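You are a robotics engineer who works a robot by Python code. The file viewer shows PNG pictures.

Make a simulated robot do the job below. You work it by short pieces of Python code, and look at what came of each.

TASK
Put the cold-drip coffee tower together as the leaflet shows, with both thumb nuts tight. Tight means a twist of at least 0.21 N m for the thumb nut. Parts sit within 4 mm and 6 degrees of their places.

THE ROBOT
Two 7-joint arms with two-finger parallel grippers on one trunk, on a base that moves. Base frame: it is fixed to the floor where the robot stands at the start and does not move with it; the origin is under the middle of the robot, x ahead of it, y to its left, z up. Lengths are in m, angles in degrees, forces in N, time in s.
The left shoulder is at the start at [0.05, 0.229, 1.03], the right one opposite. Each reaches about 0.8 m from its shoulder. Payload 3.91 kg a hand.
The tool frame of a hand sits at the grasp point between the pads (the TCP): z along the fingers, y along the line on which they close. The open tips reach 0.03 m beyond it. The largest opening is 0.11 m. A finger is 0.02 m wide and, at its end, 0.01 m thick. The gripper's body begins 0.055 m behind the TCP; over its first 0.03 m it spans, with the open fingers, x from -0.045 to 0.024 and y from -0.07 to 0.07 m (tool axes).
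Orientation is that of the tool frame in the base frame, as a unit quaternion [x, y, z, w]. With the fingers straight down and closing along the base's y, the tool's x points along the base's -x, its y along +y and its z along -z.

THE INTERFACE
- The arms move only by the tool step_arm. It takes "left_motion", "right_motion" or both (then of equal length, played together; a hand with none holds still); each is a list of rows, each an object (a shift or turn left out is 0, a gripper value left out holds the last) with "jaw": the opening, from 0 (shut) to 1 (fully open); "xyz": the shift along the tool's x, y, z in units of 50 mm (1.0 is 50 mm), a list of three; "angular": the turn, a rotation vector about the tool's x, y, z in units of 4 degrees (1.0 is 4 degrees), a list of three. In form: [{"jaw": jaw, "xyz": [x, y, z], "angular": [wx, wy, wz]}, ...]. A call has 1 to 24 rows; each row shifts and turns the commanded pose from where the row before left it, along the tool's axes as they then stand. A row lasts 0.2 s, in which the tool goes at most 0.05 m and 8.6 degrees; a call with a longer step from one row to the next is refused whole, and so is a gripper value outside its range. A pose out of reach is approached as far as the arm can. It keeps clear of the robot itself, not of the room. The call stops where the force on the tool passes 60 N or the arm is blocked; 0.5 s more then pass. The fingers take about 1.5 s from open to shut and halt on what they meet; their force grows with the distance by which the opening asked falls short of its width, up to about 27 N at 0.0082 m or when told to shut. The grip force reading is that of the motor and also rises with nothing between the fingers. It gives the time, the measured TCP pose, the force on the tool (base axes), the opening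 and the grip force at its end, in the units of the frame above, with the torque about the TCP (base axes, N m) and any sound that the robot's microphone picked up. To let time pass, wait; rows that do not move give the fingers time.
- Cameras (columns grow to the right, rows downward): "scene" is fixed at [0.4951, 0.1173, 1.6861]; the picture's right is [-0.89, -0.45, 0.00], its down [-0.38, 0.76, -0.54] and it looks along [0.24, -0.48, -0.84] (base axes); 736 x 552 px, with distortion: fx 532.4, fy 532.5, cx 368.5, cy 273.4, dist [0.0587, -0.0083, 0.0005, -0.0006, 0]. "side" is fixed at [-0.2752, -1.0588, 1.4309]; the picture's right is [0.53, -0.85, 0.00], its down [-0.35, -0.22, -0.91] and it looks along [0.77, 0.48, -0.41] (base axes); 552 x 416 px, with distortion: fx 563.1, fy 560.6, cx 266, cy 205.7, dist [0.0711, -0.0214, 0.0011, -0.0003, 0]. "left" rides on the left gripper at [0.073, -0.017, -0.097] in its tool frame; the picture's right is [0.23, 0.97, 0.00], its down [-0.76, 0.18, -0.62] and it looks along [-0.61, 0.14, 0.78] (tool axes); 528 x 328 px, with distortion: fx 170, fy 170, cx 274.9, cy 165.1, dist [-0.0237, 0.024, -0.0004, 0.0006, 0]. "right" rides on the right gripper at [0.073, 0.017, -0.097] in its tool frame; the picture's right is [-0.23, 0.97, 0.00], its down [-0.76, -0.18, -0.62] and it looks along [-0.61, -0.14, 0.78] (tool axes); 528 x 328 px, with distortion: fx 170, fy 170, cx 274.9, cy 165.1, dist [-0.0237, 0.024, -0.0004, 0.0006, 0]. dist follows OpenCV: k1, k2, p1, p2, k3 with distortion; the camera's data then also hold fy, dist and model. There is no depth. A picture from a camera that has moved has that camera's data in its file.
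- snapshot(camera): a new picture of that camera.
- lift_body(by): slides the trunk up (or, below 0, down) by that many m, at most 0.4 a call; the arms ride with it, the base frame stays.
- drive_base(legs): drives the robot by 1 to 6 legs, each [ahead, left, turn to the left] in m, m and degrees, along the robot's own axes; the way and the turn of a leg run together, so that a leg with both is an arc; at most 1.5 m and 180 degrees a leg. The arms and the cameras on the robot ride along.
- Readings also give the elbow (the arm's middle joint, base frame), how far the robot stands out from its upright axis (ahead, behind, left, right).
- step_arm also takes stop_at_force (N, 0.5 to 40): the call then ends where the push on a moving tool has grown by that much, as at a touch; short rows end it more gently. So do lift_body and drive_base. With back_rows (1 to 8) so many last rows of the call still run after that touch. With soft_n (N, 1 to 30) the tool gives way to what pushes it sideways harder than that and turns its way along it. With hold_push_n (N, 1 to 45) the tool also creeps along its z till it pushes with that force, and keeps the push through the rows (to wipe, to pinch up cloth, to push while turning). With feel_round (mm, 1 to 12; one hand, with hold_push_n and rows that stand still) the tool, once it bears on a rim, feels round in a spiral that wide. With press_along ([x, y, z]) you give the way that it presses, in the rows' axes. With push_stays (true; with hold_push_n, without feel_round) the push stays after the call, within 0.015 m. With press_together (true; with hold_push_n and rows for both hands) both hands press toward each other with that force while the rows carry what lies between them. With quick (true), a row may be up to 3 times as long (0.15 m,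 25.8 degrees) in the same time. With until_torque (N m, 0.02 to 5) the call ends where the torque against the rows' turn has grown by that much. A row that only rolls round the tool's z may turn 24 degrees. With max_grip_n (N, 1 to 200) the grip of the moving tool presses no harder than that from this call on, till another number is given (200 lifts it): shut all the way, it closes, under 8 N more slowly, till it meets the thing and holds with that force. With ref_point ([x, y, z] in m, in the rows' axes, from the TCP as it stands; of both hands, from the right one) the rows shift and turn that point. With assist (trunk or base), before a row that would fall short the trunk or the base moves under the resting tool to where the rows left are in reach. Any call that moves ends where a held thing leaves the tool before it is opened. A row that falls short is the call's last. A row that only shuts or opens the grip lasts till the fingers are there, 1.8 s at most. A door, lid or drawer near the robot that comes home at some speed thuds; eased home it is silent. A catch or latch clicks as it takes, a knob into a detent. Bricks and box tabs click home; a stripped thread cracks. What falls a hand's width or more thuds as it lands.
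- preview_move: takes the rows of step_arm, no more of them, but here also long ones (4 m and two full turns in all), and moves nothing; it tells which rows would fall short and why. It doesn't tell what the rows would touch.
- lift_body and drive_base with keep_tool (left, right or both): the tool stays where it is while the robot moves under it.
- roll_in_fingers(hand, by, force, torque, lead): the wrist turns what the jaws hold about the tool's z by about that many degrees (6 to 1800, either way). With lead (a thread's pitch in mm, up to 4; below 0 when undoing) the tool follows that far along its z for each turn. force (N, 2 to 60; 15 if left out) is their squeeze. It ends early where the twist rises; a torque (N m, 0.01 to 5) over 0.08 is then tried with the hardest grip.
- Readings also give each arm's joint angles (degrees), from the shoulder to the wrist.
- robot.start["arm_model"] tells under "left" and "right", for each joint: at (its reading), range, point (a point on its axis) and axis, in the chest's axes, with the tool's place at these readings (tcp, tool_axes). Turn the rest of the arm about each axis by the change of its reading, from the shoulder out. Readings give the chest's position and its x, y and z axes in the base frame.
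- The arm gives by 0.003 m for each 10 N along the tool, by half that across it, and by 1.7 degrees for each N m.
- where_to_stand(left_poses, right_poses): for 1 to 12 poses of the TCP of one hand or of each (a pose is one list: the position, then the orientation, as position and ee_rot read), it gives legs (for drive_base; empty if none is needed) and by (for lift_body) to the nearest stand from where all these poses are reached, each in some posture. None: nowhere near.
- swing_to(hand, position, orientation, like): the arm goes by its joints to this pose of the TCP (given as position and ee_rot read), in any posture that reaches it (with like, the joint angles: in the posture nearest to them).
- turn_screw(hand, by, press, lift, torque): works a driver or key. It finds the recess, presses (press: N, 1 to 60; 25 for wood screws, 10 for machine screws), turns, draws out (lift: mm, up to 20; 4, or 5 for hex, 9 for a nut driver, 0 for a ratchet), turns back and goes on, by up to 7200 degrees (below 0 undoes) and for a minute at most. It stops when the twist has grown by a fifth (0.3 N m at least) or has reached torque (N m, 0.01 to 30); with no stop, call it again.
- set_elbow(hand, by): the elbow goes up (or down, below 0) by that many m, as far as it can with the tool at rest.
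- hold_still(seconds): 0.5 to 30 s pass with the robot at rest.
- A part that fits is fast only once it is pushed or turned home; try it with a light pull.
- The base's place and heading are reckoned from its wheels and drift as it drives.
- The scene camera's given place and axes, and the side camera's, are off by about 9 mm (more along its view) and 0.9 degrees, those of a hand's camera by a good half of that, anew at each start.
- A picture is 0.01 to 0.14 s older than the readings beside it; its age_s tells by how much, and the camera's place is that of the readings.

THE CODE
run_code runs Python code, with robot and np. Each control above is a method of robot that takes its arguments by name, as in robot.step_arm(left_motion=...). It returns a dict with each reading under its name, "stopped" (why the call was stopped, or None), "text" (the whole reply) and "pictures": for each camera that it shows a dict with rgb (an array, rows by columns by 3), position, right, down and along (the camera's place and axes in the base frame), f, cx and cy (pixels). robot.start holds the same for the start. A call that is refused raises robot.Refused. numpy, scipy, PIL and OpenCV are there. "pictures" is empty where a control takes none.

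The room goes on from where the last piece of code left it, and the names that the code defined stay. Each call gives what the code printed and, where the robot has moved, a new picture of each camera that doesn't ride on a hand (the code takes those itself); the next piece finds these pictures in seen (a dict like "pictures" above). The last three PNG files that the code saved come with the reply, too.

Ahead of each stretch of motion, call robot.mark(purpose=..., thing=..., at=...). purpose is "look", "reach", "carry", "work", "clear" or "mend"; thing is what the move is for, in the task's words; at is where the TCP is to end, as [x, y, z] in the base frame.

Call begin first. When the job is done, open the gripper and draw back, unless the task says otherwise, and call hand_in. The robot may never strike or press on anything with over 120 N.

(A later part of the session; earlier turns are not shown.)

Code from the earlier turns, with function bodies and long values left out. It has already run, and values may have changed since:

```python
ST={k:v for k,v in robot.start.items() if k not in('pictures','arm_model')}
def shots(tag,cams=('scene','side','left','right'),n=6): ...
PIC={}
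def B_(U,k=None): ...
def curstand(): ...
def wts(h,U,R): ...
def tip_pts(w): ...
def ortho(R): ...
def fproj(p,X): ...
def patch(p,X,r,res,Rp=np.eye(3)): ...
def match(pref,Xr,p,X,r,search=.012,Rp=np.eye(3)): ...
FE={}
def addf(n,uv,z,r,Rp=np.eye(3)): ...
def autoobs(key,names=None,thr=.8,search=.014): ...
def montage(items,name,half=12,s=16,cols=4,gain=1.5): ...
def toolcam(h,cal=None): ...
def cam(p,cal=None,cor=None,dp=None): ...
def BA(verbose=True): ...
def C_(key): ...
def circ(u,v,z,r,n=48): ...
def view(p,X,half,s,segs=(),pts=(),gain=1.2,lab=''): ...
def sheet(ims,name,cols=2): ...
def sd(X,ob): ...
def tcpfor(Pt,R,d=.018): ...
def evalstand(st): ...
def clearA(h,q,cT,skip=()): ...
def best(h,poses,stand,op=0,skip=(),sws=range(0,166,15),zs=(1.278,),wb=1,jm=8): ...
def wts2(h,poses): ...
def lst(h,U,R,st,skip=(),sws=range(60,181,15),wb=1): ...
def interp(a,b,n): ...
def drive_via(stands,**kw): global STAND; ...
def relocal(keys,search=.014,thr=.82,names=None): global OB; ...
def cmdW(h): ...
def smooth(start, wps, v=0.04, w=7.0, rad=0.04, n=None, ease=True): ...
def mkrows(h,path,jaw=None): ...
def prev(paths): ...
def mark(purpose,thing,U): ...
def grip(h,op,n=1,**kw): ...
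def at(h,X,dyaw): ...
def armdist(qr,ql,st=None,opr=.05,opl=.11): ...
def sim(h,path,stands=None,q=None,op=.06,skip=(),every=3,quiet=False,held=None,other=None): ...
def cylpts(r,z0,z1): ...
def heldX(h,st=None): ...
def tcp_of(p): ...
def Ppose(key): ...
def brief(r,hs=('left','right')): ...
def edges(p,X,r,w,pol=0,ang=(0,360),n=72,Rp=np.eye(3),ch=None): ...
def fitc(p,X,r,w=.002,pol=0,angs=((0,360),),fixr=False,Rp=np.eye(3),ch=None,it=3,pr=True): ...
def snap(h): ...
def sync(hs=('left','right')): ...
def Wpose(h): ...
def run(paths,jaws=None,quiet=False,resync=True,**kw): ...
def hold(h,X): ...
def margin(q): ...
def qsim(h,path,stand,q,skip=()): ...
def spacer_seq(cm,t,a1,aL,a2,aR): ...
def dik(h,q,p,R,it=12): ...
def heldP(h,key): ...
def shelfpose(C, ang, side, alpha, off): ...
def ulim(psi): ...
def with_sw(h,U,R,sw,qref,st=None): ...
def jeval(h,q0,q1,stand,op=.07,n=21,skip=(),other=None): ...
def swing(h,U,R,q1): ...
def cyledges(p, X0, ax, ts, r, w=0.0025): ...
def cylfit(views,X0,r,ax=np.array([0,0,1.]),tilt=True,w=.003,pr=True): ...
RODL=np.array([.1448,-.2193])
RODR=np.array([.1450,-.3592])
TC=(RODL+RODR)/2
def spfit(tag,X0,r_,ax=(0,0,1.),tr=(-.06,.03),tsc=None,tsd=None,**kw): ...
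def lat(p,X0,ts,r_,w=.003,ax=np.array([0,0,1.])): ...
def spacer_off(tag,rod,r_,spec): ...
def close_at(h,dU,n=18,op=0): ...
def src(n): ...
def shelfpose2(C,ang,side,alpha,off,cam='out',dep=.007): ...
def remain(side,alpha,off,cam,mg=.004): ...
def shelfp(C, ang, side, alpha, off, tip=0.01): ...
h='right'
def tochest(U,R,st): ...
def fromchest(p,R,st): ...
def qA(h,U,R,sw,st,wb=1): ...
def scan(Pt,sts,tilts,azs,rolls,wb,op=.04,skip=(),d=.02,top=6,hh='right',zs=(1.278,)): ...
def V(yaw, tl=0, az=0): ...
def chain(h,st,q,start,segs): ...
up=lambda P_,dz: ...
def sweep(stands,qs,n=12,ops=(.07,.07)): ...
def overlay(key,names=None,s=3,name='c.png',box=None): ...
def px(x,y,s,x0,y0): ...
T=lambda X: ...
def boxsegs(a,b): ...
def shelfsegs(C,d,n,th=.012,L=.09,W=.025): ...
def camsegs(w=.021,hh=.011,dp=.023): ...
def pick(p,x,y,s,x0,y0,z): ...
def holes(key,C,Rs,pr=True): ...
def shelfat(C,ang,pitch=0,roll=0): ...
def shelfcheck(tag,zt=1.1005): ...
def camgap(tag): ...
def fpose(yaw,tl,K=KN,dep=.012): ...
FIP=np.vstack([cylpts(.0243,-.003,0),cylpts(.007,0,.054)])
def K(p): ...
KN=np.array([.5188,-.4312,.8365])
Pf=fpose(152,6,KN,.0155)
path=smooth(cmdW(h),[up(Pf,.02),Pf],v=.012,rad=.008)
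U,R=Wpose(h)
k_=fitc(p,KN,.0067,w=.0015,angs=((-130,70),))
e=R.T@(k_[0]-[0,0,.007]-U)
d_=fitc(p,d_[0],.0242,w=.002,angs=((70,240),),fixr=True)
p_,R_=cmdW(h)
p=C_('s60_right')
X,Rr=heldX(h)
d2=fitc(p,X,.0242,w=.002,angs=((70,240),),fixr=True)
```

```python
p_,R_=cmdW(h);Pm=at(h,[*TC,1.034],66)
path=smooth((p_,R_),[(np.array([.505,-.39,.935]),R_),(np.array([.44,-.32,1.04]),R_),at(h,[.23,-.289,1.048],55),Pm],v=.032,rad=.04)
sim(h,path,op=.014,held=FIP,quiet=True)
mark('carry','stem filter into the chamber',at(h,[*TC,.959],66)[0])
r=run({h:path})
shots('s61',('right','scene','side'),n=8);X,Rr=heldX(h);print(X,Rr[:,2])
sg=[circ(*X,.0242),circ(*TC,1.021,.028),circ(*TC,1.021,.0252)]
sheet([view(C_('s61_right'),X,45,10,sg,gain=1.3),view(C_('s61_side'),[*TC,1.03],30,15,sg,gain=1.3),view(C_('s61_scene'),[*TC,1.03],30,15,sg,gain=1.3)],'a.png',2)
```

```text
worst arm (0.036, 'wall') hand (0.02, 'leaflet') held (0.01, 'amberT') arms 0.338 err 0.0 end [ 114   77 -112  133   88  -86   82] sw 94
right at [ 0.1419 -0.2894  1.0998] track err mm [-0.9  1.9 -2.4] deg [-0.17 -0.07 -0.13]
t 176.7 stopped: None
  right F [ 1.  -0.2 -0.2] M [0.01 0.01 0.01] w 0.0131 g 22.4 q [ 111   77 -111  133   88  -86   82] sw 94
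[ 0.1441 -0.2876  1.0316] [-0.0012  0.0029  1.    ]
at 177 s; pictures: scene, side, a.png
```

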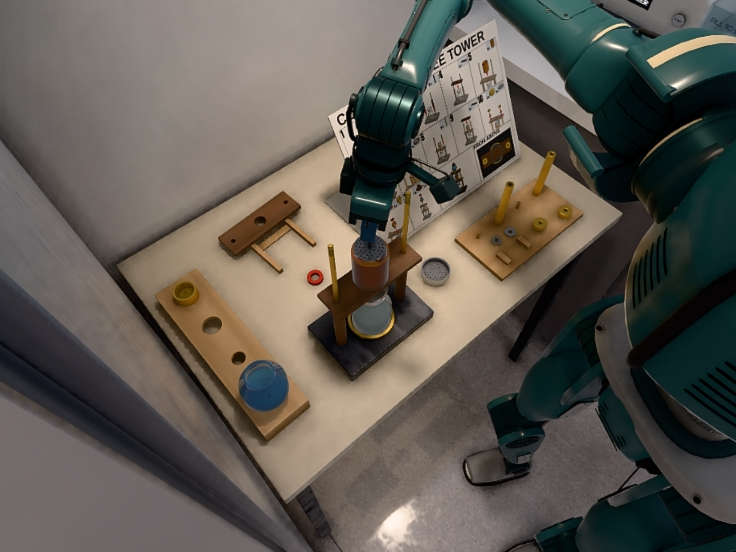

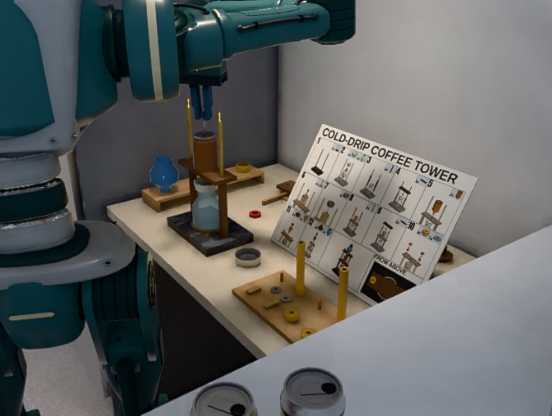

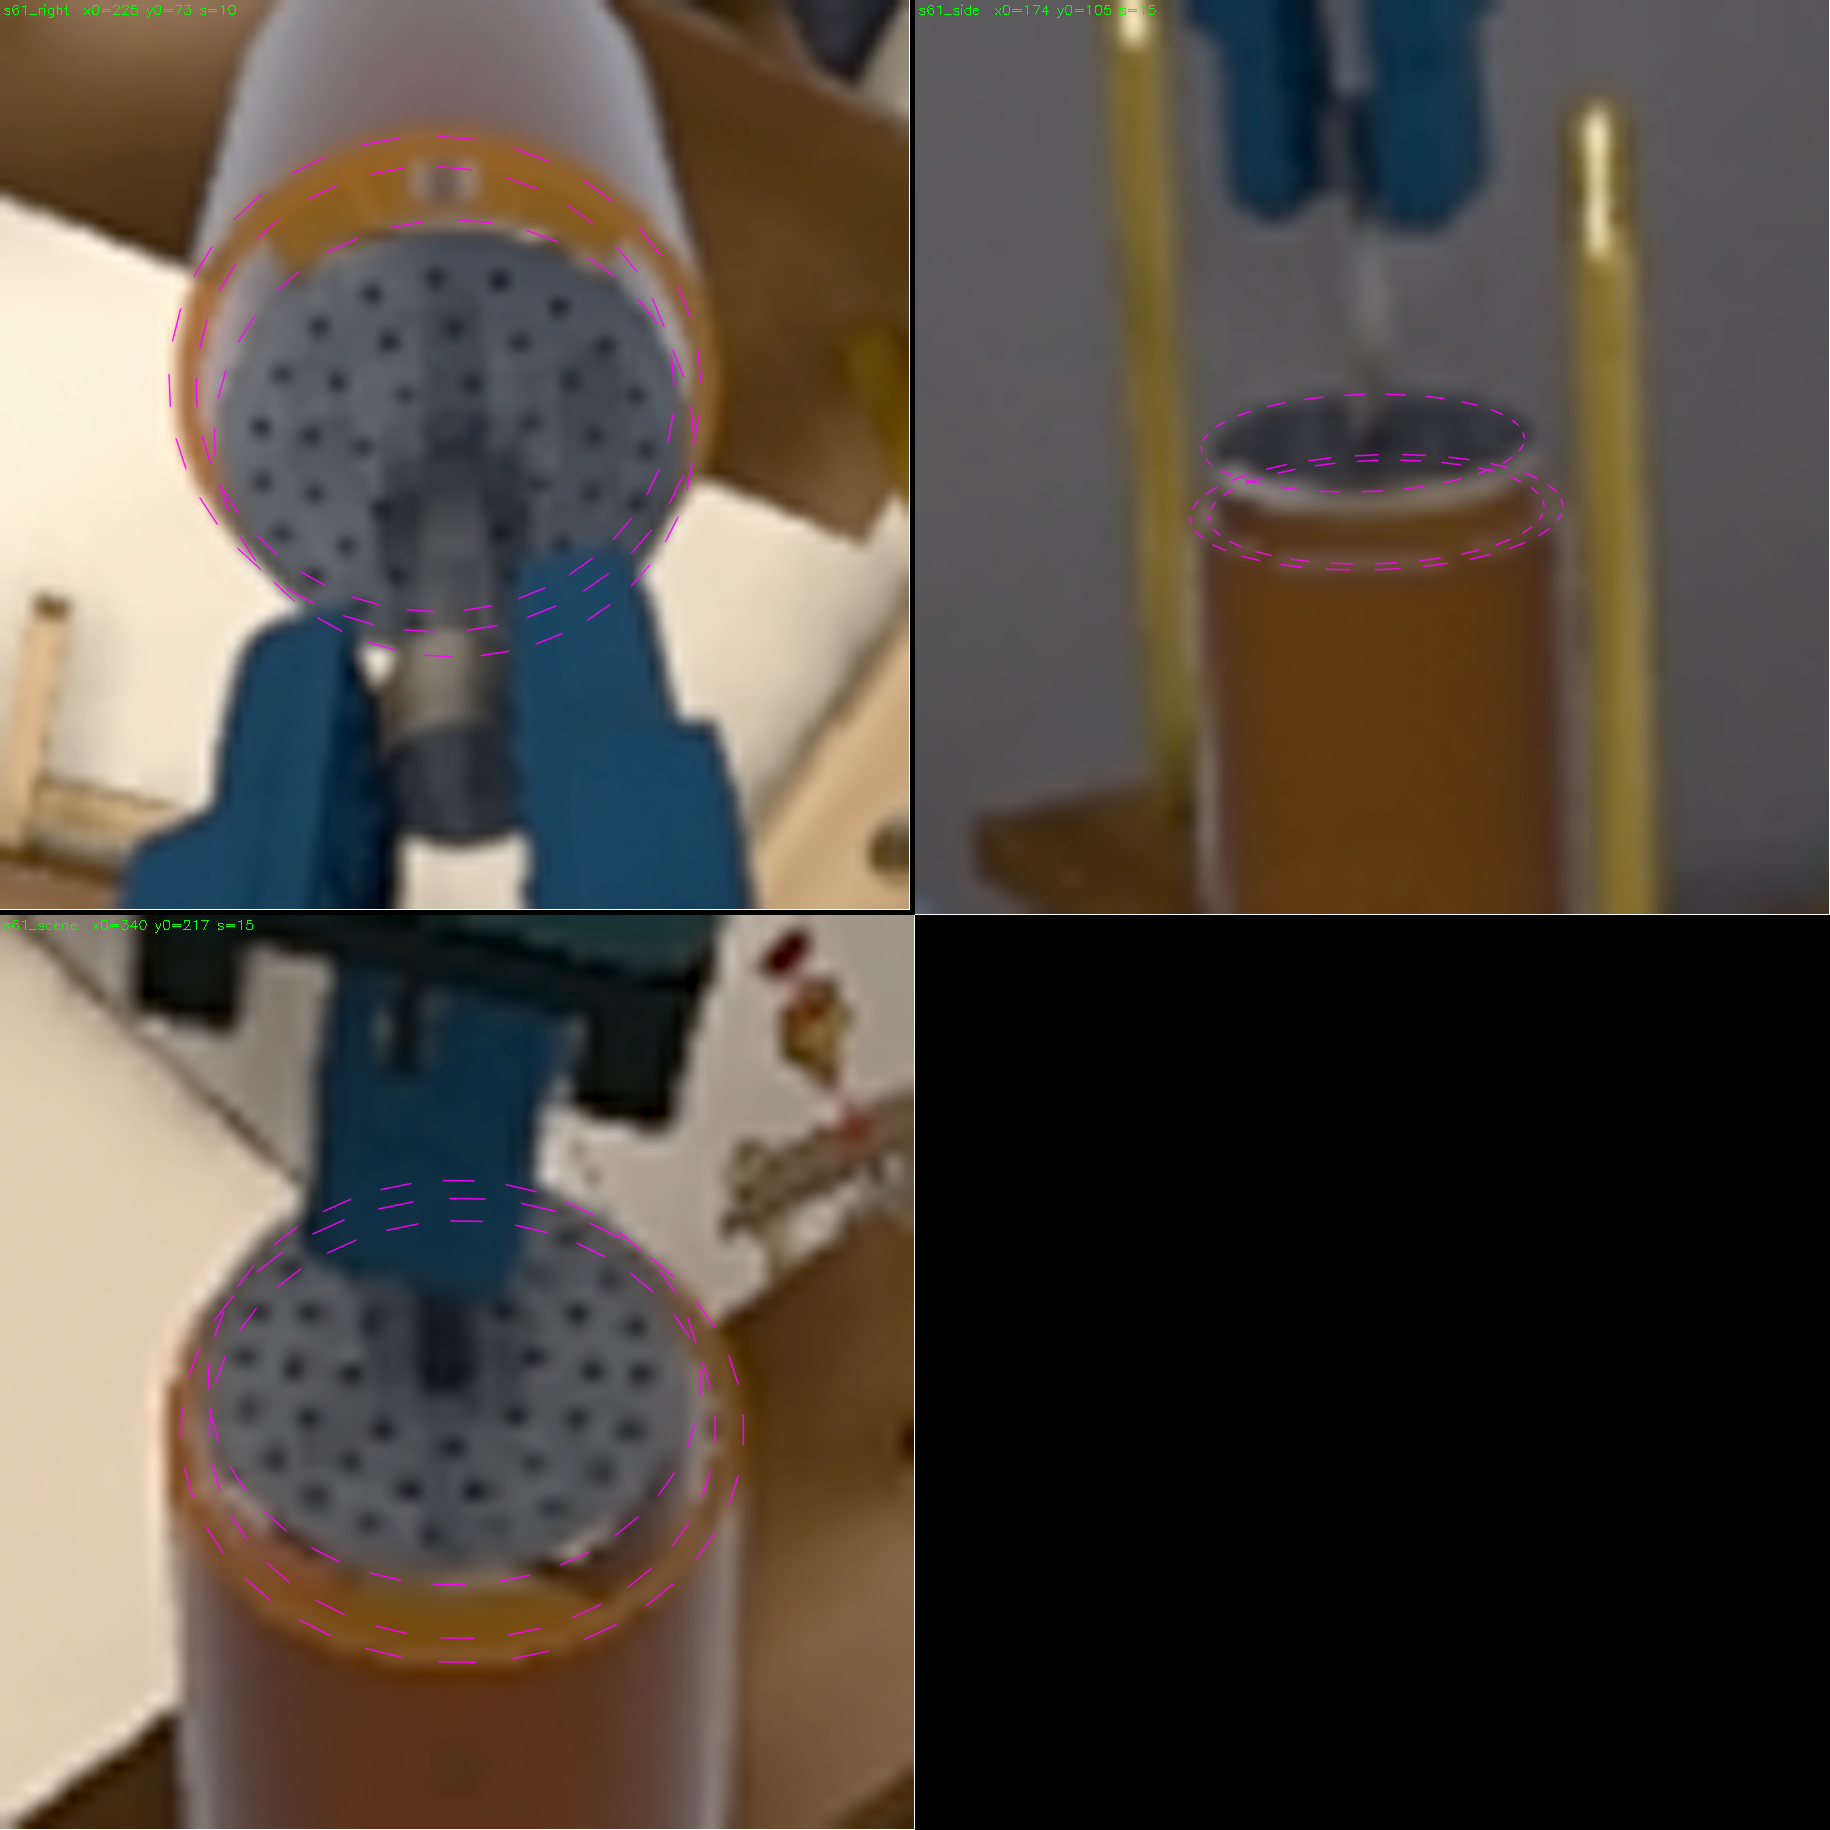

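```python
p=C_('s61_right');q=C_('s61_scene');s=C_('s61_side')
for z in(1.0205,1.0215,1.0225):
    print(z);a=fitc(p,[*TC,z],.0285,w=.002,angs=((110,320),),ch=(0,0,1));b=fitc(C_('s56_scene'),[*TC,z],.0285,w=.002,ch=(0,0,1));c=fitc(C_('s56_side'),[*TC,z],.0285,w=.004,angs=((10,110),),fixr=True)
d1=fitc(p,X,.024,w=.0015,angs=((130,300),));d2=fitc(q,X,.024,w=.0015,angs=((20,250),))
fitc(C_('s50_right'),[.2306,-.0601,.8855],.0255,w=.001,angs=((-20,100),(100,140),(-60,-20)))
print('side',lat(s,np.array([*TC,1.0]),np.linspace(-.03,.005,6),.028,.004))
```

```text
1.0205
   fit s61 right [ 0.1447 -0.2883  1.0205] r 0.0285 mad mm 0.14 42
   fit s56 scene [ 0.1459 -0.2888  1.0205] r 0.0288 mad mm 0.2 72
   fit s56 side [ 0.1452 -0.2876  1.0205] r 0.0285 mad mm 0.73 20
1.0215
   fit s61 right [ 0.1442 -0.2885  1.0215] r 0.0284 mad mm 0.14 42
   fit s56 scene [ 0.1454 -0.2884  1.0215] r 0.0288 mad mm 0.2 72
   fit s56 side [ 0.1436 -0.2902  1.0215] r 0.0285 mad mm 0.59 20
1.0225
   fit s61 right [ 0.1438 -0.2887  1.0225] r 0.0282 mad mm 0.14 42
   fit s56 scene [ 0.1449 -0.2879  1.0225] r 0.0287 mad mm 0.2 72
   fit s56 side [ 0.1421 -0.2931  1.0225] r 0.0285 mad mm 0.65 20
   fit s61 right [ 0.1444 -0.2874  1.0316] r 0.0239 mad mm 0.24 34
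   fit s61 scene [ 0.1455 -0.2886  1.0316] r 0.0255 mad mm 0.56 46
   fit s50 right [ 0.2305 -0.0604  0.8855] r 0.0254 mad mm 0.13 40
side {'n': array([ 0.8787, -0.4773]), 'a': np.float64(-0.0005614204956198176), 'b': np.float64(0.04233654988723225), 'med': -0.0009426906811165802, 'r': 0.02729480759656, 'k': 6, 'sd': 5.511057495611655e-05}
at 177 s; pictures: none, as the robot has not moved
```

```python
p_,R_=cmdW(h);d=np.array([0,-.0009,0])
r=run({h:[(p_+d+[0,0,-.005*i],R_) for i in range(1,16)]},stop_at_force=3)
shots('s62',('right','scene','side'),n=8);X,Rr=heldX(h);print(X,Rr[:,2])
sg=[circ(*X,.0242),circ(*TC,1.0215,.0284)]
sheet([view(C_('s62_right'),X+[0,0,.04],60,7,sg,gain=1.3),view(C_('s62_side'),[*TC,1.0],30,14,sg,gain=1.5)],'a.png',2)
```

```text
right at [ 0.1428 -0.2892  1.0283] track err mm [0.9 1.1 3.4] deg [ 0.14  0.03 -0.18]
t 180.4 stopped: stopped in row 15 (right hand): the force on the tool changed by as much as was asked; the commanded pose now lies on the row's line, as far along as the tool got
  right F [-1.3 -0.7  1.3] M [ 0.01 -0.03  0.01] w 0.0131 g 22.7 q [ 103   75 -118  131   76  -75   85] sw 100
  > stopped in row 15 (right hand): the force on the tool changed by as much as was asked; the commanded pose now lies on the row's line, as far along as the tool got
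[ 0.145  -0.2872  0.96  ] [-0.0006  0.0005  1.    ]
at 180 s; pictures: scene, side, a.png
```

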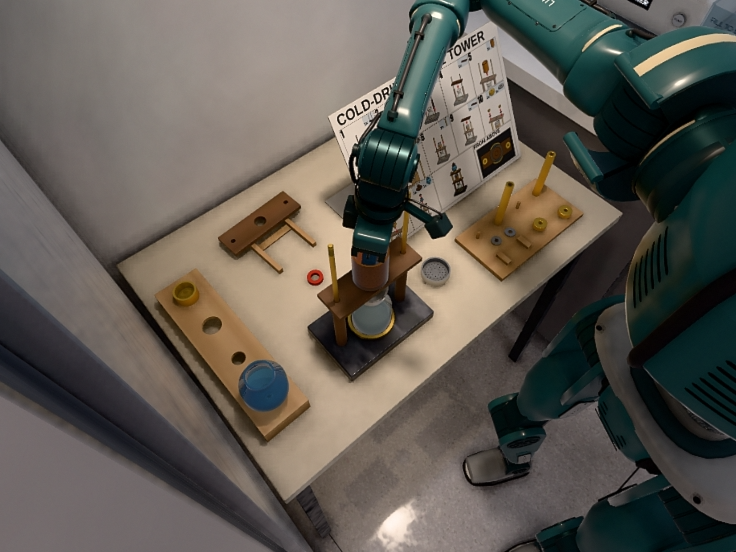

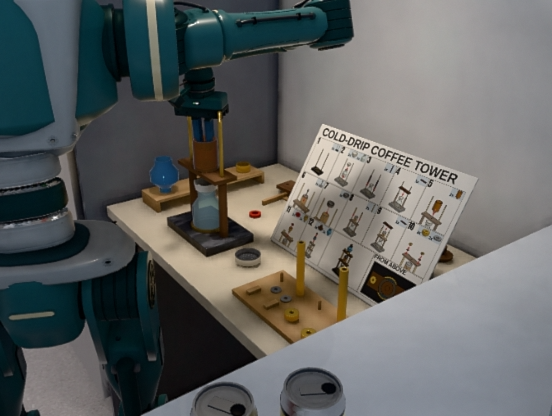

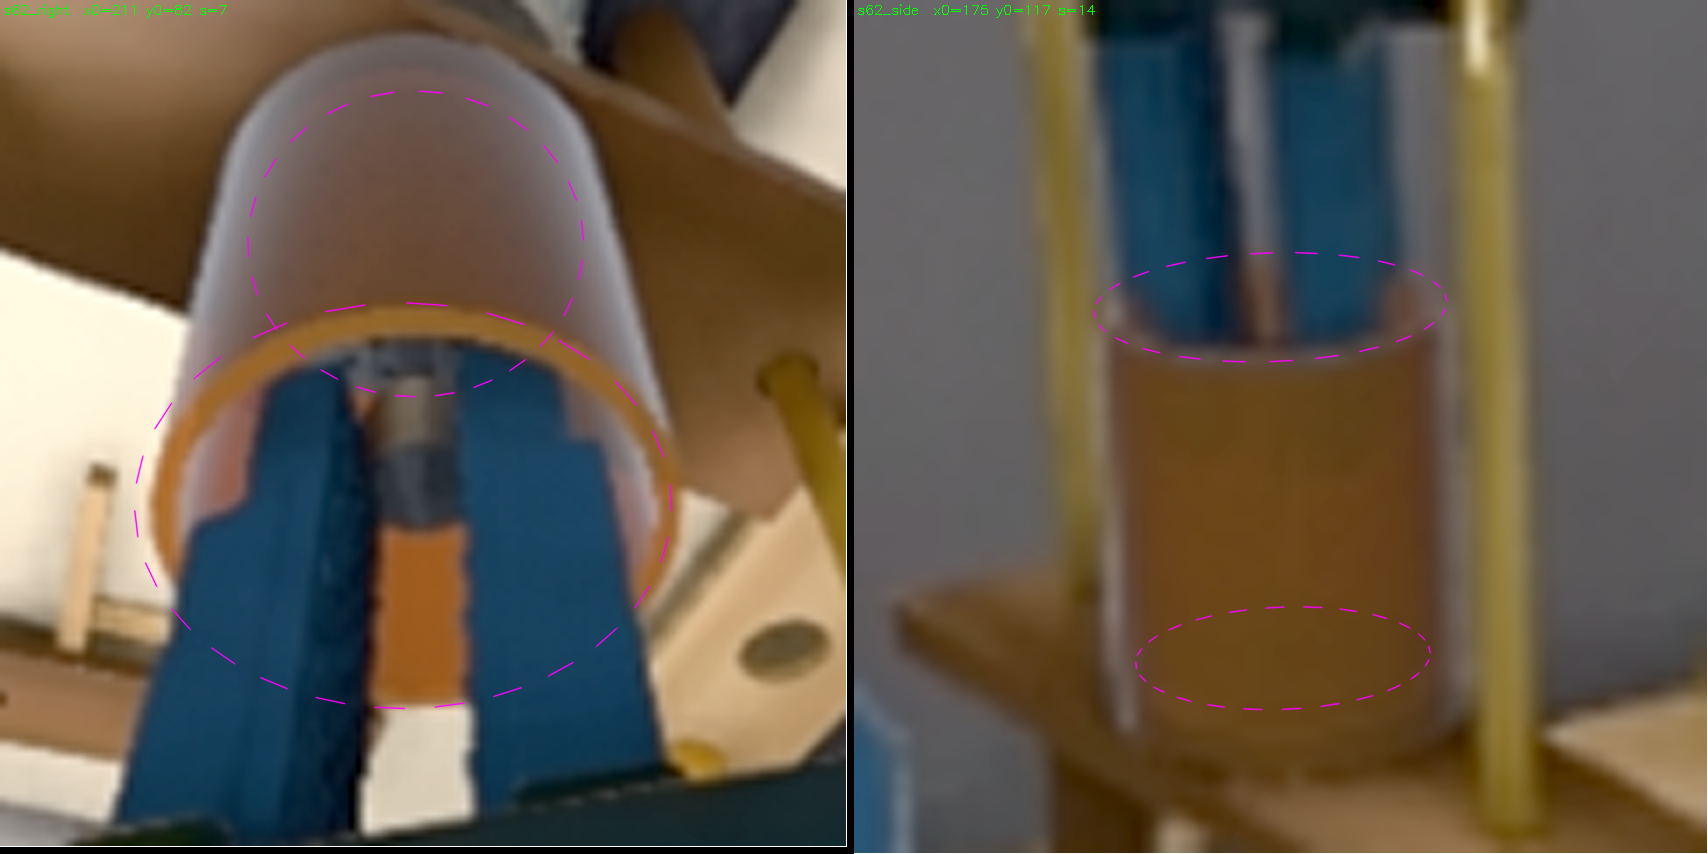

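```python
cs=curstand();qn=np.array(ST['right_joint angles'],float);p_,R_=cmdW(h)
def Pv(P_,yaw,d=.02): return (np.array(P_,float)+[0,0,d],V(yaw))
for st in [cs,(cs[0],cs[1],45,cs[3]),(cs[0],cs[1],30,cs[3])]:
  for y1 in(-135,-180):
    print(np.round(st,2),y1)
    Ps=Pv([.147,-.457,.792],y1);Pt=Pv([*TC,1.03],-135);Y1=Pv([.151,-.639,.895],y1);Y2=Pv([.151,-.759,.895],y1);YL=Pv([*RODL,1.225],-135);YR=Pv([*RODR,1.225],-135)
    q_=qn if st is cs else with_sw(h,p_,R_,100,qn,st)
    chain(h,st,q_,(p_,R_),[('sieve',[(p_+[0,0,.12],R_),up(Ps,.33),Ps],('sieve',)),('sieveT',[up(Ps,.33),up(Pt,.09),Pt],('sieve',)),
     ('ye1',[up(Pt,.1),up(Y1,.22),Y1],('ye1',)),('L',[up(Y1,.15),up(YL,.01),up(YL,-.16)],()),('ye2',[up(YL,-.08),up(Y2,.22),Y2],('ye2',)),('R',[up(Y2,.15),up(YR,.01),up(YR,-.16)],())])
```

```text
[-0.28 -0.47 64.55  1.28] -135
    sieve {'clear': (0.042, 'shT'), 'jm': 3, 'err': 0.037, 'step': 12, 'tot': 513, 'm6': 40, 'q': [66, 81, -132, 118, 40, -40, 84]} sw 137
    sieveT {'clear': (0.042, 'shT'), 'jm': 5, 'err': 0.037, 'step': 10, 'tot': 426, 'm6': 43, 'q': [79, 76, -86, 128, 83, -86, 71]} sw 91
    ye1 {'clear': (0.082, 'rodR'), 'jm': 4, 'err': 0.238, 'step': 11, 'tot': 201, 'm6': 89, 'q': [85, 135, -78, 140, 99, -98, 24]} sw 90
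    L {'clear': (0.173, 'self'), 'jm': 3, 'err': 0.22, 'step': 11, 'tot': 358, 'm6': 91, 'q': [86, 64, -87, 116, 88, -91, 72]} sw 89
    ye2 {'clear': (0.172, 'self'), 'jm': 2, 'err': 0.289, 'step': 11, 'tot': 248, 'm6': 93, 'q': [85, 140, -79, 142, 95, -99, 21]} sw 91
    R {'clear': (0.172, 'self'), 'jm': 1, 'err': 0.273, 'step': 42, 'tot': 455, 'm6': 89, 'q': [86, 92, -88, 139, 89, -89, 67]} sw 91
[-0.28 -0.47 64.55  1.28] -180
    sieve {'clear': (0.042, 'shT'), 'jm': 2, 'err': 0.029, 'step': 12, 'tot': 496, 'm6': 40, 'q': [66, 81, -132, 118, 40, -40, 129]} sw 137
    sieveT {'clear': (0.042, 'shT'), 'jm': 2, 'err': 0.036, 'step': 11, 'tot': 430, 'm6': 43, 'q': [79, 76, -87, 128, 83, -86, 71]} sw 91
    ye1 {'clear': (0.082, 'rodR'), 'jm': 4, 'err': 0.237, 'step': 11, 'tot': 190, 'm6': 89, 'q': [85, 135, -78, 140, 99, -98, 69]} sw 90
    L {'clear': (0.173, 'self'), 'jm': 3, 'err': 0.22, 'step': 10, 'tot': 350, 'm6': 91, 'q': [87, 64, -87, 116, 89, -91, 72]} sw 89
    ye2 {'clear': (0.172, 'self'), 'jm': 2, 'err': 0.289, 'step': 11, 'tot': 245, 'm6': 93, 'q': [85, 140, -79, 142, 95, -99, 66]} sw 91
    R {'clear': (0.172, 'self'), 'jm': 1, 'err': 0.273, 'step': 50, 'tot': 476, 'm6': 89, 'q': [89, 92, -91, 139, 89, -89, 67]} sw 91
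[-0.28 -0.47 45.    1.28] -135
    sieve {'clear': (0.042, 'shT'), 'jm': 8, 'err': 0.0, 'step': 8, 'tot': 348, 'm6': 49, 'q': [69, 59, -122, 110, 55, -49, 67]} sw 115
    sieveT {'clear': (0.042, 'shT'), 'jm': 8, 'err': 0.0, 'step': 9, 'tot': 324, 'm6': 52, 'q': [97, 44, -106, 110, 91, -78, 66]} sw 101
    ye1 {'clear': (0.082, 'rodR'), 'jm': 2, 'err': 0.0, 'step': 10, 'tot': 407, 'm6': 65, 'q': [101, 116, -139, 130, 59, -65, 23]} sw 105
    L {'clear': (0.166, 'self'), 'jm': 2, 'err': 0.006, 'step': 9, 'tot': 433, 'm6': 68, 'q': [98, 32, -102, 96, 96, -82, 63]} sw 100
    ye2 {'clear': (0.128, 'counter'), 'jm': 1, 'err': 0.0, 'step': 10, 'tot': 492, 'm6': 66, 'q': [99, 138, -129, 122, 65, -66, -9]} sw 102
    R {'clear': (0.143, 'counter'), 'jm': 1, 'err': 0.0, 'step': 10, 'tot': 487, 'm6': 68, 'q': [84, 59, -84, 123, 88, -92, 65]} sw 87
[-0.28 -0.47 45.    1.28] -180
    sieve {'clear': (0.042, 'shT'), 'jm': 8, 'err': 0.0, 'step': 7, 'tot': 358, 'm6': 48, 'q': [69, 59, -123, 110, 55, -48, 113]} sw 116
    sieveT {'clear': (0.042, 'shT'), 'jm': 8, 'err': 0.0, 'step': 7, 'tot': 357, 'm6': 51, 'q': [96, 44, -105, 110, 90, -78, 66]} sw 100
    ye1 {'clear': (0.082, 'rodR'), 'jm': 2, 'err': 0.0, 'step': 10, 'tot': 390, 'm6': 65, 'q': [101, 116, -139, 130, 59, -65, 68]} sw 105
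    L {'clear': (0.166, 'self'), 'jm': 2, 'err': 0.006, 'step': 9, 'tot': 424, 'm6': 68, 'q': [97, 32, -100, 96, 95, -83, 63]} sw 99
    ye2 {'clear': (0.128, 'counter'), 'jm': 1, 'err': 0.0, 'step': 10, 'tot': 468, 'm6': 66, 'q': [98, 138, -129, 122, 65, -66, 36]} sw 103
    R {'clear': (0.143, 'counter'), 'jm': 1, 'err': 0.0, 'step': 10, 'tot': 451, 'm6': 67, 'q': [84, 58, -84, 123, 88, -92, 65]} sw 87
[-0.28 -0.47 30.    1.28] -135
    sieve {'clear': (0.042, 'shT'), 'jm': 20, 'err': 0.0, 'step': 7, 'tot': 291, 'm6': 55, 'q': [68, 42, -116, 99, 63, -55, 55]} sw 106
    sieveT {'clear': (0.042, 'shT'), 'jm': 20, 'err': 0.0, 'step': 8, 'tot': 269, 'm6': 57, 'q': [94, 22, -102, 95, 93, -79, 57]} sw 100
    ye1 {'clear': (0.082, 'rodR'), 'jm': 9, 'err': 0.0, 'step': 9, 'tot': 347, 'm6': 59, 'q': [85, 84, -123, 124, 65, -59, 32]} sw 111
    L {'clear': (0.142, 'self'), 'jm': 9, 'err': 0.0, 'step': 10, 'tot': 409, 'm6': 63, 'q': [98, 10, -102, 79, 100, -81, 52]} sw 103
    ye2 {'clear': (0.128, 'can2'), 'jm': 9, 'err': 0.0, 'step': 9, 'tot': 454, 'm6': 62, 'q': [99, 108, -134, 119, 68, -62, 3]} sw 108
    R {'clear': (0.14, 'appl'), 'jm': 9, 'err': 0.0, 'step': 8, 'tot': 410, 'm6': 66, 'q': [100, 35, -103, 109, 95, -81, 57]} sw 101
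[-0.28 -0.47 30.    1.28] -180
    sieve {'clear': (0.042, 'shT'), 'jm': 20, 'err': 0.0, 'step': 6, 'tot': 310, 'm6': 54, 'q': [69, 41, -117, 99, 63, -54, 100]} sw 107
    sieveT {'clear': (0.042, 'shT'), 'jm': 20, 'err': 0.0, 'step': 7, 'tot': 311, 'm6': 56, 'q': [93, 23, -101, 95, 92, -80, 57]} sw 99
    ye1 {'clear': (0.082, 'rodR'), 'jm': 9, 'err': 0.0, 'step': 9, 'tot': 340, 'm6': 59, 'q': [85, 84, -124, 124, 65, -59, 77]} sw 111
    L {'clear': (0.144, 'self'), 'jm': 9, 'err': 0.0, 'step': 10, 'tot': 412, 'm6': 63, 'q': [97, 10, -101, 79, 98, -82, 53]} sw 102
    ye2 {'clear': (0.128, 'counter'), 'jm': 9, 'err': 0.0, 'step': 9, 'tot': 442, 'm6': 61, 'q': [99, 108, -134, 119, 68, -61, 48]} sw 108
    R {'clear': (0.14, 'appl'), 'jm': 9, 'err': 0.0, 'step': 8, 'tot': 385, 'm6': 66, 'q': [98, 36, -101, 109, 94, -82, 58]} sw 99
at 180 s; pictures: none, as the robot has not moved
```

```python
for st in [(-.277,-.47,20,1.277),(-.277,-.47,12,1.277),(-.277,-.42,20,1.277),(-.277,-.40,10,1.277),(-.32,-.44,20,1.277)]:
    y1=-135;print(np.round(st,2),y1)
    Ps=Pv([.147,-.457,.792],y1);Pt=Pv([*TC,1.03],-135);Y1=Pv([.151,-.639,.895],y1);Y2=Pv([.151,-.759,.895],y1);YL=Pv([*RODL,1.225],-135);YR=Pv([*RODR,1.225],-135)
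    Ptr=(np.array([.17,-.27,1.16]),V(-120));q_=np.array(qsim(h,smooth((p_,R_),[(p_+[0,0,.12],R_),Ptr]),cs,qn)['q'],float);P0=fromchest(*tochest(*Ptr,cs),st);print('   start',P0[0].round(3),q_)
    chain(h,st,q_,P0,[('sieve',[up(Ps,.2),Ps],('sieve',)),('sieveT',[up(Ps,.33),up(Pt,.09),Pt],('sieve',)),
     ('ye1',[up(Pt,.1),up(Y1,.22),Y1],('ye1',)),('L',[up(Y1,.15),up(YL,.01),up(YL,-.16)],()),('ye2',[up(YL,-.08),up(Y2,.22),Y2],('ye2',)),('R',[up(Y2,.15),up(YR,.01),up(YR,-.16)],())])
```

```text
[-0.28 -0.47 20.    1.28] -135
   start [ 0.18  -0.642  1.156] [ 117.   73. -107.  120.  101.  -94.   51.]
    sieve {'clear': (0.042, 'shT'), 'jm': 22, 'err': 0.0, 'step': 6, 'tot': 211, 'm6': 53, 'q': [74, 27, -121, 91, 71, -53, 49]} sw 109
    sieveT {'clear': (0.042, 'shT'), 'jm': 26, 'err': 0.0, 'step': 8, 'tot': 259, 'm6': 55, 'q': [97, 7, -107, 83, 99, -76, 49]} sw 107
    ye1 {'clear': (0.082, 'rodR'), 'jm': 16, 'err': 0.0, 'step': 8, 'tot': 323, 'm6': 60, 'q': [88, 67, -123, 118, 71, -60, 31]} sw 110
    L {'clear': (0.102, 'self'), 'jm': 16, 'err': 0.0, 'step': 12, 'tot': 396, 'm6': 63, 'q': [99, -6, -105, 64, 106, -80, 43]} sw 108
    ye2 {'clear': (0.116, 'self'), 'jm': 15, 'err': 0.0, 'step': 10, 'tot': 440, 'm6': 59, 'q': [94, 87, -129, 115, 73, -59, 8]} sw 111
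    R {'clear': (0.124, 'appl'), 'jm': 16, 'err': 0.0, 'step': 8, 'tot': 384, 'm6': 63, 'q': [103, 20, -106, 99, 101, -77, 50]} sw 107
[-0.28 -0.47 12.    1.28] -135
   start [ 0.152 -0.704  1.156] [ 117.   73. -107.  120.  101.  -94.   51.]
    sieve {'clear': (0.042, 'shT'), 'jm': 23, 'err': 0.0, 'step': 7, 'tot': 228, 'm6': 54, 'q': [73, 17, -120, 83, 75, -54, 42]} sw 107
    sieveT {'clear': (0.042, 'shT'), 'jm': 19, 'err': 0.0, 'step': 8, 'tot': 254, 'm6': 56, 'q': [96, -4, -105, 74, 101, -77, 42]} sw 106
    ye1 {'clear': (0.082, 'rodR'), 'jm': 20, 'err': 0.0, 'step': 9, 'tot': 298, 'm6': 61, 'q': [86, 55, -119, 112, 74, -61, 28]} sw 108
    L {'clear': (0.073, 'self'), 'jm': 2, 'err': 0.0, 'step': 15, 'tot': 400, 'm6': 64, 'q': [97, -18, -103, 51, 105, -83, 35]} sw 107
    ye2 {'clear': (0.09, 'self'), 'jm': 5, 'err': 0.0, 'step': 11, 'tot': 405, 'm6': 59, 'q': [89, 74, -122, 110, 77, -59, 7]} sw 111
    R {'clear': (0.12, 'appl'), 'jm': 22, 'err': 0.0, 'step': 7, 'tot': 359, 'm6': 62, 'q': [103, 10, -106, 90, 103, -77, 44]} sw 109
[-0.28 -0.42 20.    1.28] -135
   start [ 0.18  -0.592  1.156] [ 117.   73. -107.  120.  101.  -94.   51.]
    sieve {'clear': (0.042, 'shT'), 'jm': 22, 'err': 0.0, 'step': 6, 'tot': 207, 'm6': 52, 'q': [74, 35, -122, 96, 68, -52, 48]} sw 110
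    sieveT {'clear': (0.042, 'shT'), 'jm': 24, 'err': 0.0, 'step': 7, 'tot': 269, 'm6': 54, 'q': [99, 16, -108, 94, 98, -74, 51]} sw 107
    ye1 {'clear': (0.082, 'rodR'), 'jm': 16, 'err': 0.0, 'step': 8, 'tot': 336, 'm6': 59, 'q': [90, 76, -126, 118, 71, -59, 22]} sw 111
    L {'clear': (0.125, 'self'), 'jm': 16, 'err': 0.0, 'step': 9, 'tot': 390, 'm6': 63, 'q': [102, 4, -106, 79, 105, -78, 47]} sw 109
    ye2 {'clear': (0.128, 'counter'), 'jm': 11, 'err': 0.0, 'step': 9, 'tot': 438, 'm6': 59, 'q': [98, 95, -132, 112, 75, -59, -4]} sw 111
    R {'clear': (0.143, 'counter'), 'jm': 16, 'err': 0.0, 'step': 8, 'tot': 388, 'm6': 64, 'q': [104, 30, -107, 107, 99, -77, 50]} sw 106
[-0.28 -0.4  10.    1.28] -135
   start [ 0.143 -0.648  1.156] [ 117.   73. -107.  120.  101.  -94.   51.]
    sieve {'clear': (0.042, 'shT'), 'jm': 23, 'err': 0.0, 'step': 6, 'tot': 220, 'm6': 53, 'q': [74, 26, -121, 89, 72, -53, 38]} sw 109
    sieveT {'clear': (0.042, 'shT'), 'jm': 27, 'err': 0.0, 'step': 7, 'tot': 256, 'm6': 55, 'q': [98, 6, -107, 87, 99, -75, 44]} sw 107
    ye1 {'clear': (0.082, 'rodR'), 'jm': 24, 'err': 0.0, 'step': 7, 'tot': 301, 'm6': 60, 'q': [88, 63, -121, 110, 76, -60, 16]} sw 110
    L {'clear': (0.101, 'self'), 'jm': 17, 'err': 0.0, 'step': 10, 'tot': 371, 'm6': 63, 'q': [101, -6, -105, 72, 106, -78, 40]} sw 109
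    ye2 {'clear': (0.114, 'self'), 'jm': 17, 'err': 0.0, 'step': 8, 'tot': 393, 'm6': 58, 'q': [92, 78, -126, 104, 81, -58, -7]} sw 113
    R {'clear': (0.143, 'counter'), 'jm': 23, 'err': 0.0, 'step': 7, 'tot': 360, 'm6': 62, 'q': [105, 19, -108, 100, 102, -75, 42]} sw 109
[-0.32 -0.44 20.    1.28] -135
   start [ 0.137 -0.612  1.156] [ 117.   73. -107.  120.  101.  -94.   51.]
    sieve {'clear': (0.042, 'shT'), 'jm': 24, 'err': 0.0, 'step': 6, 'tot': 213, 'm6': 52, 'q': [74, 31, -120, 86, 76, -52, 38]} sw 111
    sieveT {'clear': (0.042, 'shT'), 'jm': 27, 'err': 0.0, 'step': 7, 'tot': 250, 'm6': 54, 'q': [97, 12, -107, 82, 100, -76, 42]} sw 106
    ye1 {'clear': (0.082, 'rodR'), 'jm': 24, 'err': 0.0, 'step': 7, 'tot': 302, 'm6': 59, 'q': [89, 69, -123, 109, 77, -59, 19]} sw 112
    L {'clear': (0.114, 'self'), 'jm': 19, 'err': 0.0, 'step': 11, 'tot': 373, 'm6': 62, 'q': [99, -1, -106, 64, 106, -80, 37]} sw 108
    ye2 {'clear': (0.128, 'counter'), 'jm': 16, 'err': 0.0, 'step': 9, 'tot': 406, 'm6': 58, 'q': [95, 85, -128, 105, 81, -58, -3]} sw 112
    R {'clear': (0.143, 'counter'), 'jm': 21, 'err': 0.0, 'step': 8, 'tot': 353, 'm6': 62, 'q': [103, 26, -107, 96, 101, -77, 42]} sw 106
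at 180 s; pictures: none, as the robot has not moved
```

```python
NST=(cs[0]-.001,cs[1],21,cs[3])
Ptr=(np.array([.15,-.28,1.165]),V(-115))
path=smooth((p_,R_),[(p_+[0,0,.085],R_),Ptr],v=.035,rad=.02)
qz=sim(h,path,op=.018,every=2,skip=('amberT',))
sweep([NST],{'left':np.array(ST['left_joint angles'],float),'right':qz},ops=(.072,.07))
print(fromchest(*tochest(*Ptr,cs),NST)[0])
```

```text
1 [ 0.143 -0.289  1.079] [ 109   77 -114  133   84  -82   83] sw 96 err 0.0 (0.085, 'rodR') (0.033, 'rodR')  0.338
   3 [ 0.145 -0.287  1.127] [ 115   76 -109  131   93  -89   73] sw 93 err 0.0 (0.187, 'self') (0.042, 'rodL')  0.338
   5 [ 0.148 -0.282  1.152] [ 117   75 -107  127  100  -92   58] sw 92 err 0.0 (0.201, 'self') (0.046, 'rodL')  0.338
   7 [ 0.15  -0.28   1.165] [ 118   73 -106  124  103  -95   50] sw 91 err 0.0 (0.209, 'self') (0.054, 'rodL')  0.338
  worst arm (0.057, 'rodR') hand (0.008, 'rodR') held (9, '') arms 0.338 err 0.0 end [ 118   73 -106  124  103  -95   50] sw 91
   ((0.069, 'fridge'), 'left', np.float64(1.0), [-0.196, -0.063, 0.886])
   ((0.035, 'rodR'), 'right', np.float64(0.27), [0.179, -0.372, 1.165])
   ((np.float64(0.999), 'scanner'), 'b', np.float64(0.18), 0)
[ 0.1614 -0.6253  1.165 ]
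at 180 s; pictures: none, as the robot has not moved
```

```python
mark('clear','stem filter',Ptr[0])
grip(h,.018)
shots('s63',('right',),n=4)
p_,R_=cmdW(h)
path=smooth((p_,R_),[(p_+[0,0,.085],R_),Ptr],v=.03,rad=.02)
r=run({h:path},{h:[None,None,None,.04,.06,.074]},max_grip_n=200)
shots('s64',('right','scene','side'),n=6)
NST=(-.288,cs[1],21,cs[3])
mark('reach','sieve (drip plate)',[.147,-.457,.812])
r=drive_via([NST[:3]]);brief(r)
shots('s65')
relocal(['s65_right','s65_left'],search=.02,thr=.78);sync();print(curstand(),cmdW(h)[0])
overlay('s65_right',s=3)
sheet([view(C_('s64_right'),[*TC,1.0],50,8,gain=1.3),view(C_('s65_scene'),[*TC,1.0],30,13,gain=1.3)],'a.png')
```

```text
t 181.0 stopped: None
  right F [-0.2  0.2 -0.3] M [ 0.01  0.03 -0.02] w 0.0179 g 0.0 q [ 103   76 -118  132   76  -75   85] sw 100
right at [ 0.1504 -0.2808  1.1662] track err mm [ 0.4 -0.8  1.2] deg [-0.15  0.08  0.23]
t 183.2 stopped: None
  right F [0.3 0.1 0.6] M [-0.03 -0.03 -0.05] w 0.0744 g 0.1 q [ 119   74 -106  124  103  -95   49] sw 91
stand 9 [-0.2886 -0.4679 22.0403  1.28  ]
t 185.7 stopped: None
  left F [ 0.9 -0.3  0.5] M [-0.01 -0.04  0.  ] w 0.0721 g 0.1 q [  63   92 -120  134 -149   44   56] sw 124
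  right F [-0.1  1.3  0.3] M [-0.02 -0.01  0.01] w 0.0744 g 0.0 q [ 118   74 -106  124  103  -95   49] sw 91
stand 9 cor mm/deg [ 0.97 -0.45 -0.03] +- [1.27 0.9  0.14] {'s65_right': (10, 0.19)}
(np.float64(-0.2890926859616512), np.float64(-0.46955227749714257), np.float64(21.38529422727555), np.float64(1.28)) [ 0.1502 -0.6262  1.1664]
at 186 s; pictures: scene, side, c.png, a.png
```

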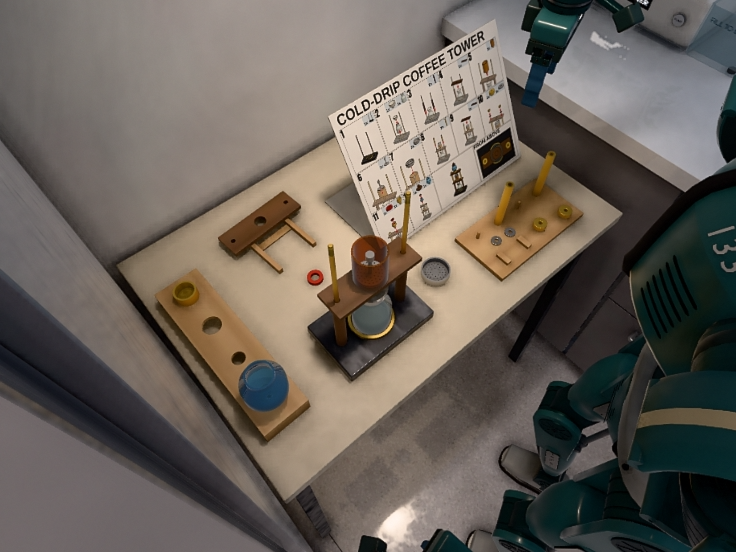

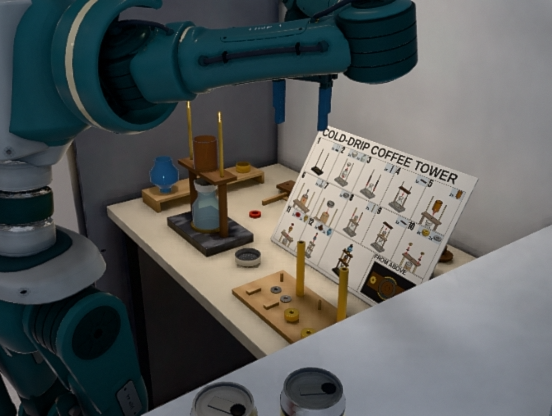

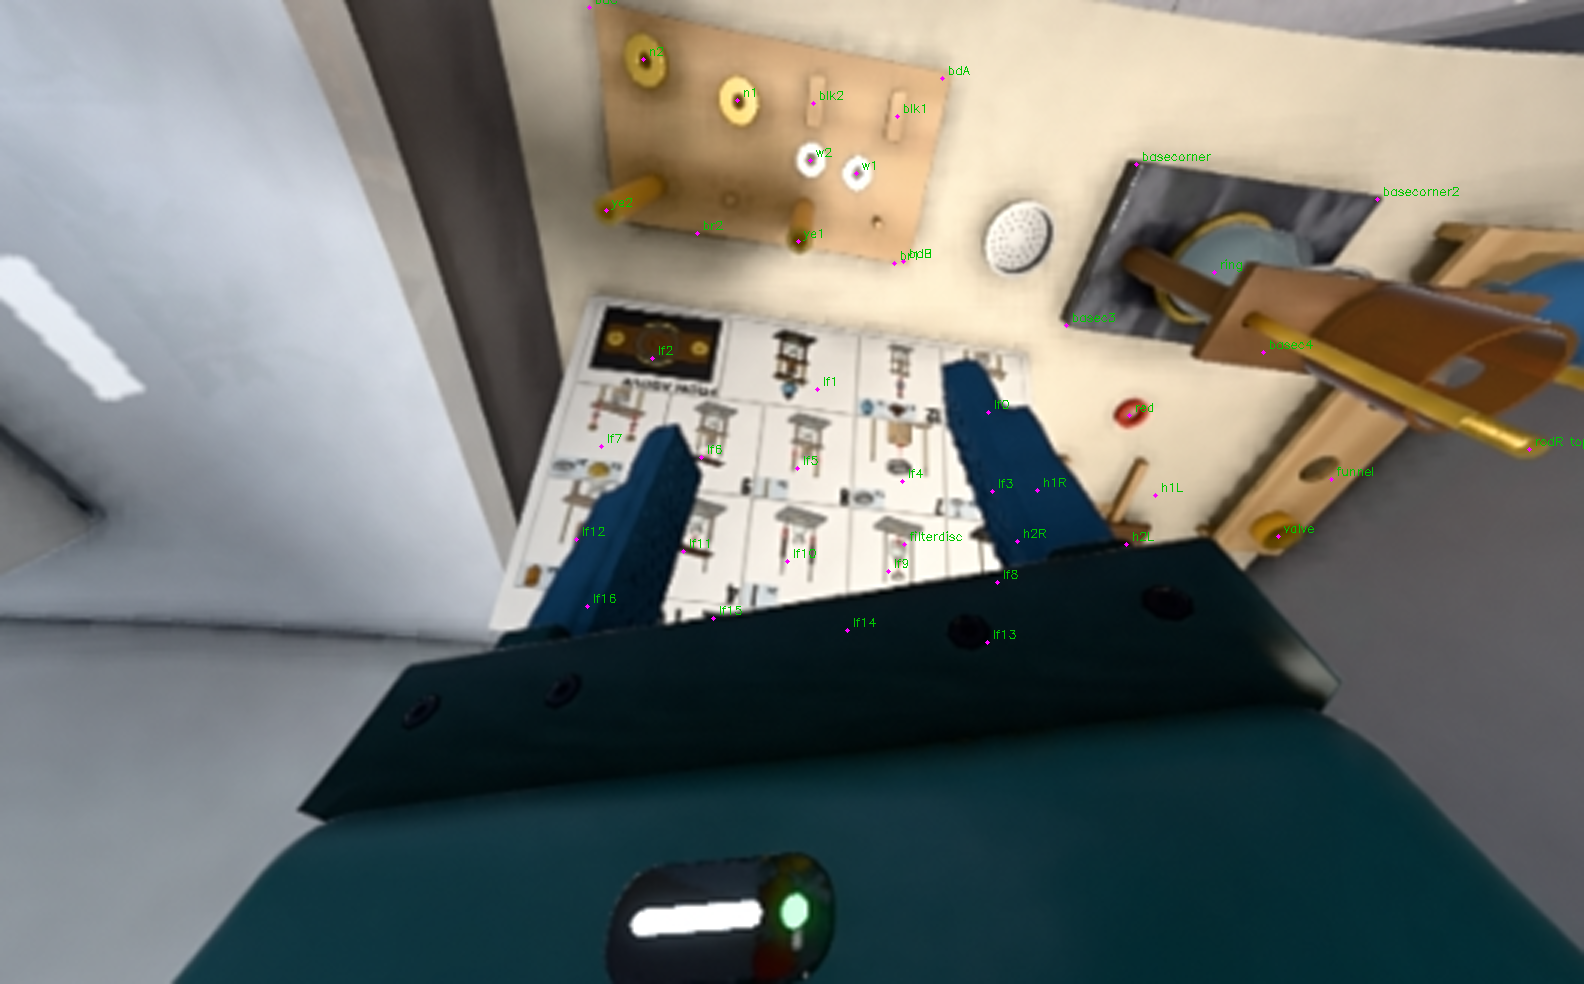

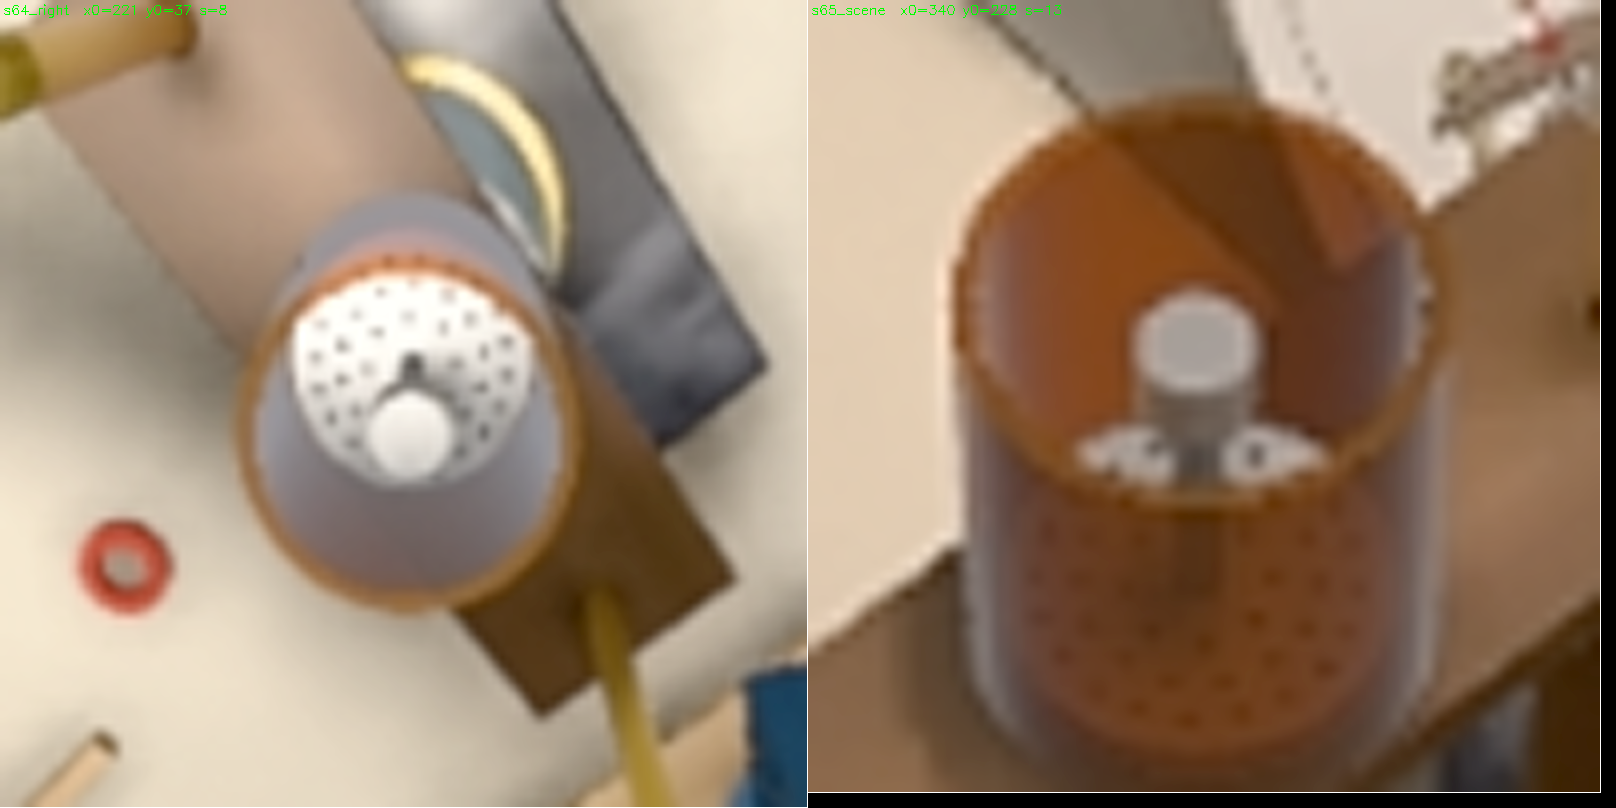

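```python
SV=np.array([.1469,-.4568,.801])
sg=[circ(*SV,.029)]
ims=[view(C_('s65_side'),SV,24,11,sg,gain=1.3),view(C_('s65_scene'),SV,24,11,sg,gain=1.3),view(C_('s36_right'),SV,45,6,sg,gain=1.0),view(C_('s65_right'),SV,24,11,sg,gain=1.)]
L7=FE['lf4']['X']
best_=sorted([(np.linalg.norm(L7-C_(k)['position']),k) for k in PIC if PIC[k]['cam'] in('left','right') and (L7-C_(k)['position'])@C_(k)['along']>.1 and C_(k)['position'][0]<.25 and 20<fproj(C_(k),L7)[0][1]<200 and 20<fproj(C_(k),L7)[0][0]<500]);print(best_[:8])
for d_,k in best_[:2]: ims.append(view(C_(k),L7-[.01,0,.02],45,6,gain=1.))
sheet(ims,'a.png',3)
```

```text
[(np.float64(0.30943053608947907), 's27_right'), (np.float64(0.30958845372106697), 's26_right'), (np.float64(0.3437746929870152), 's33_right'), (np.float64(0.3449123931355456), 's32_right'), (np.float64(0.3829007512449711), 's52_right'), (np.float64(0.38564835689629456), 's63_right'), (np.float64(0.38579065392509804), 's62_right'), (np.float64(0.3962032827951294), 's25_right')]
at 186 s; pictures: a.png
```

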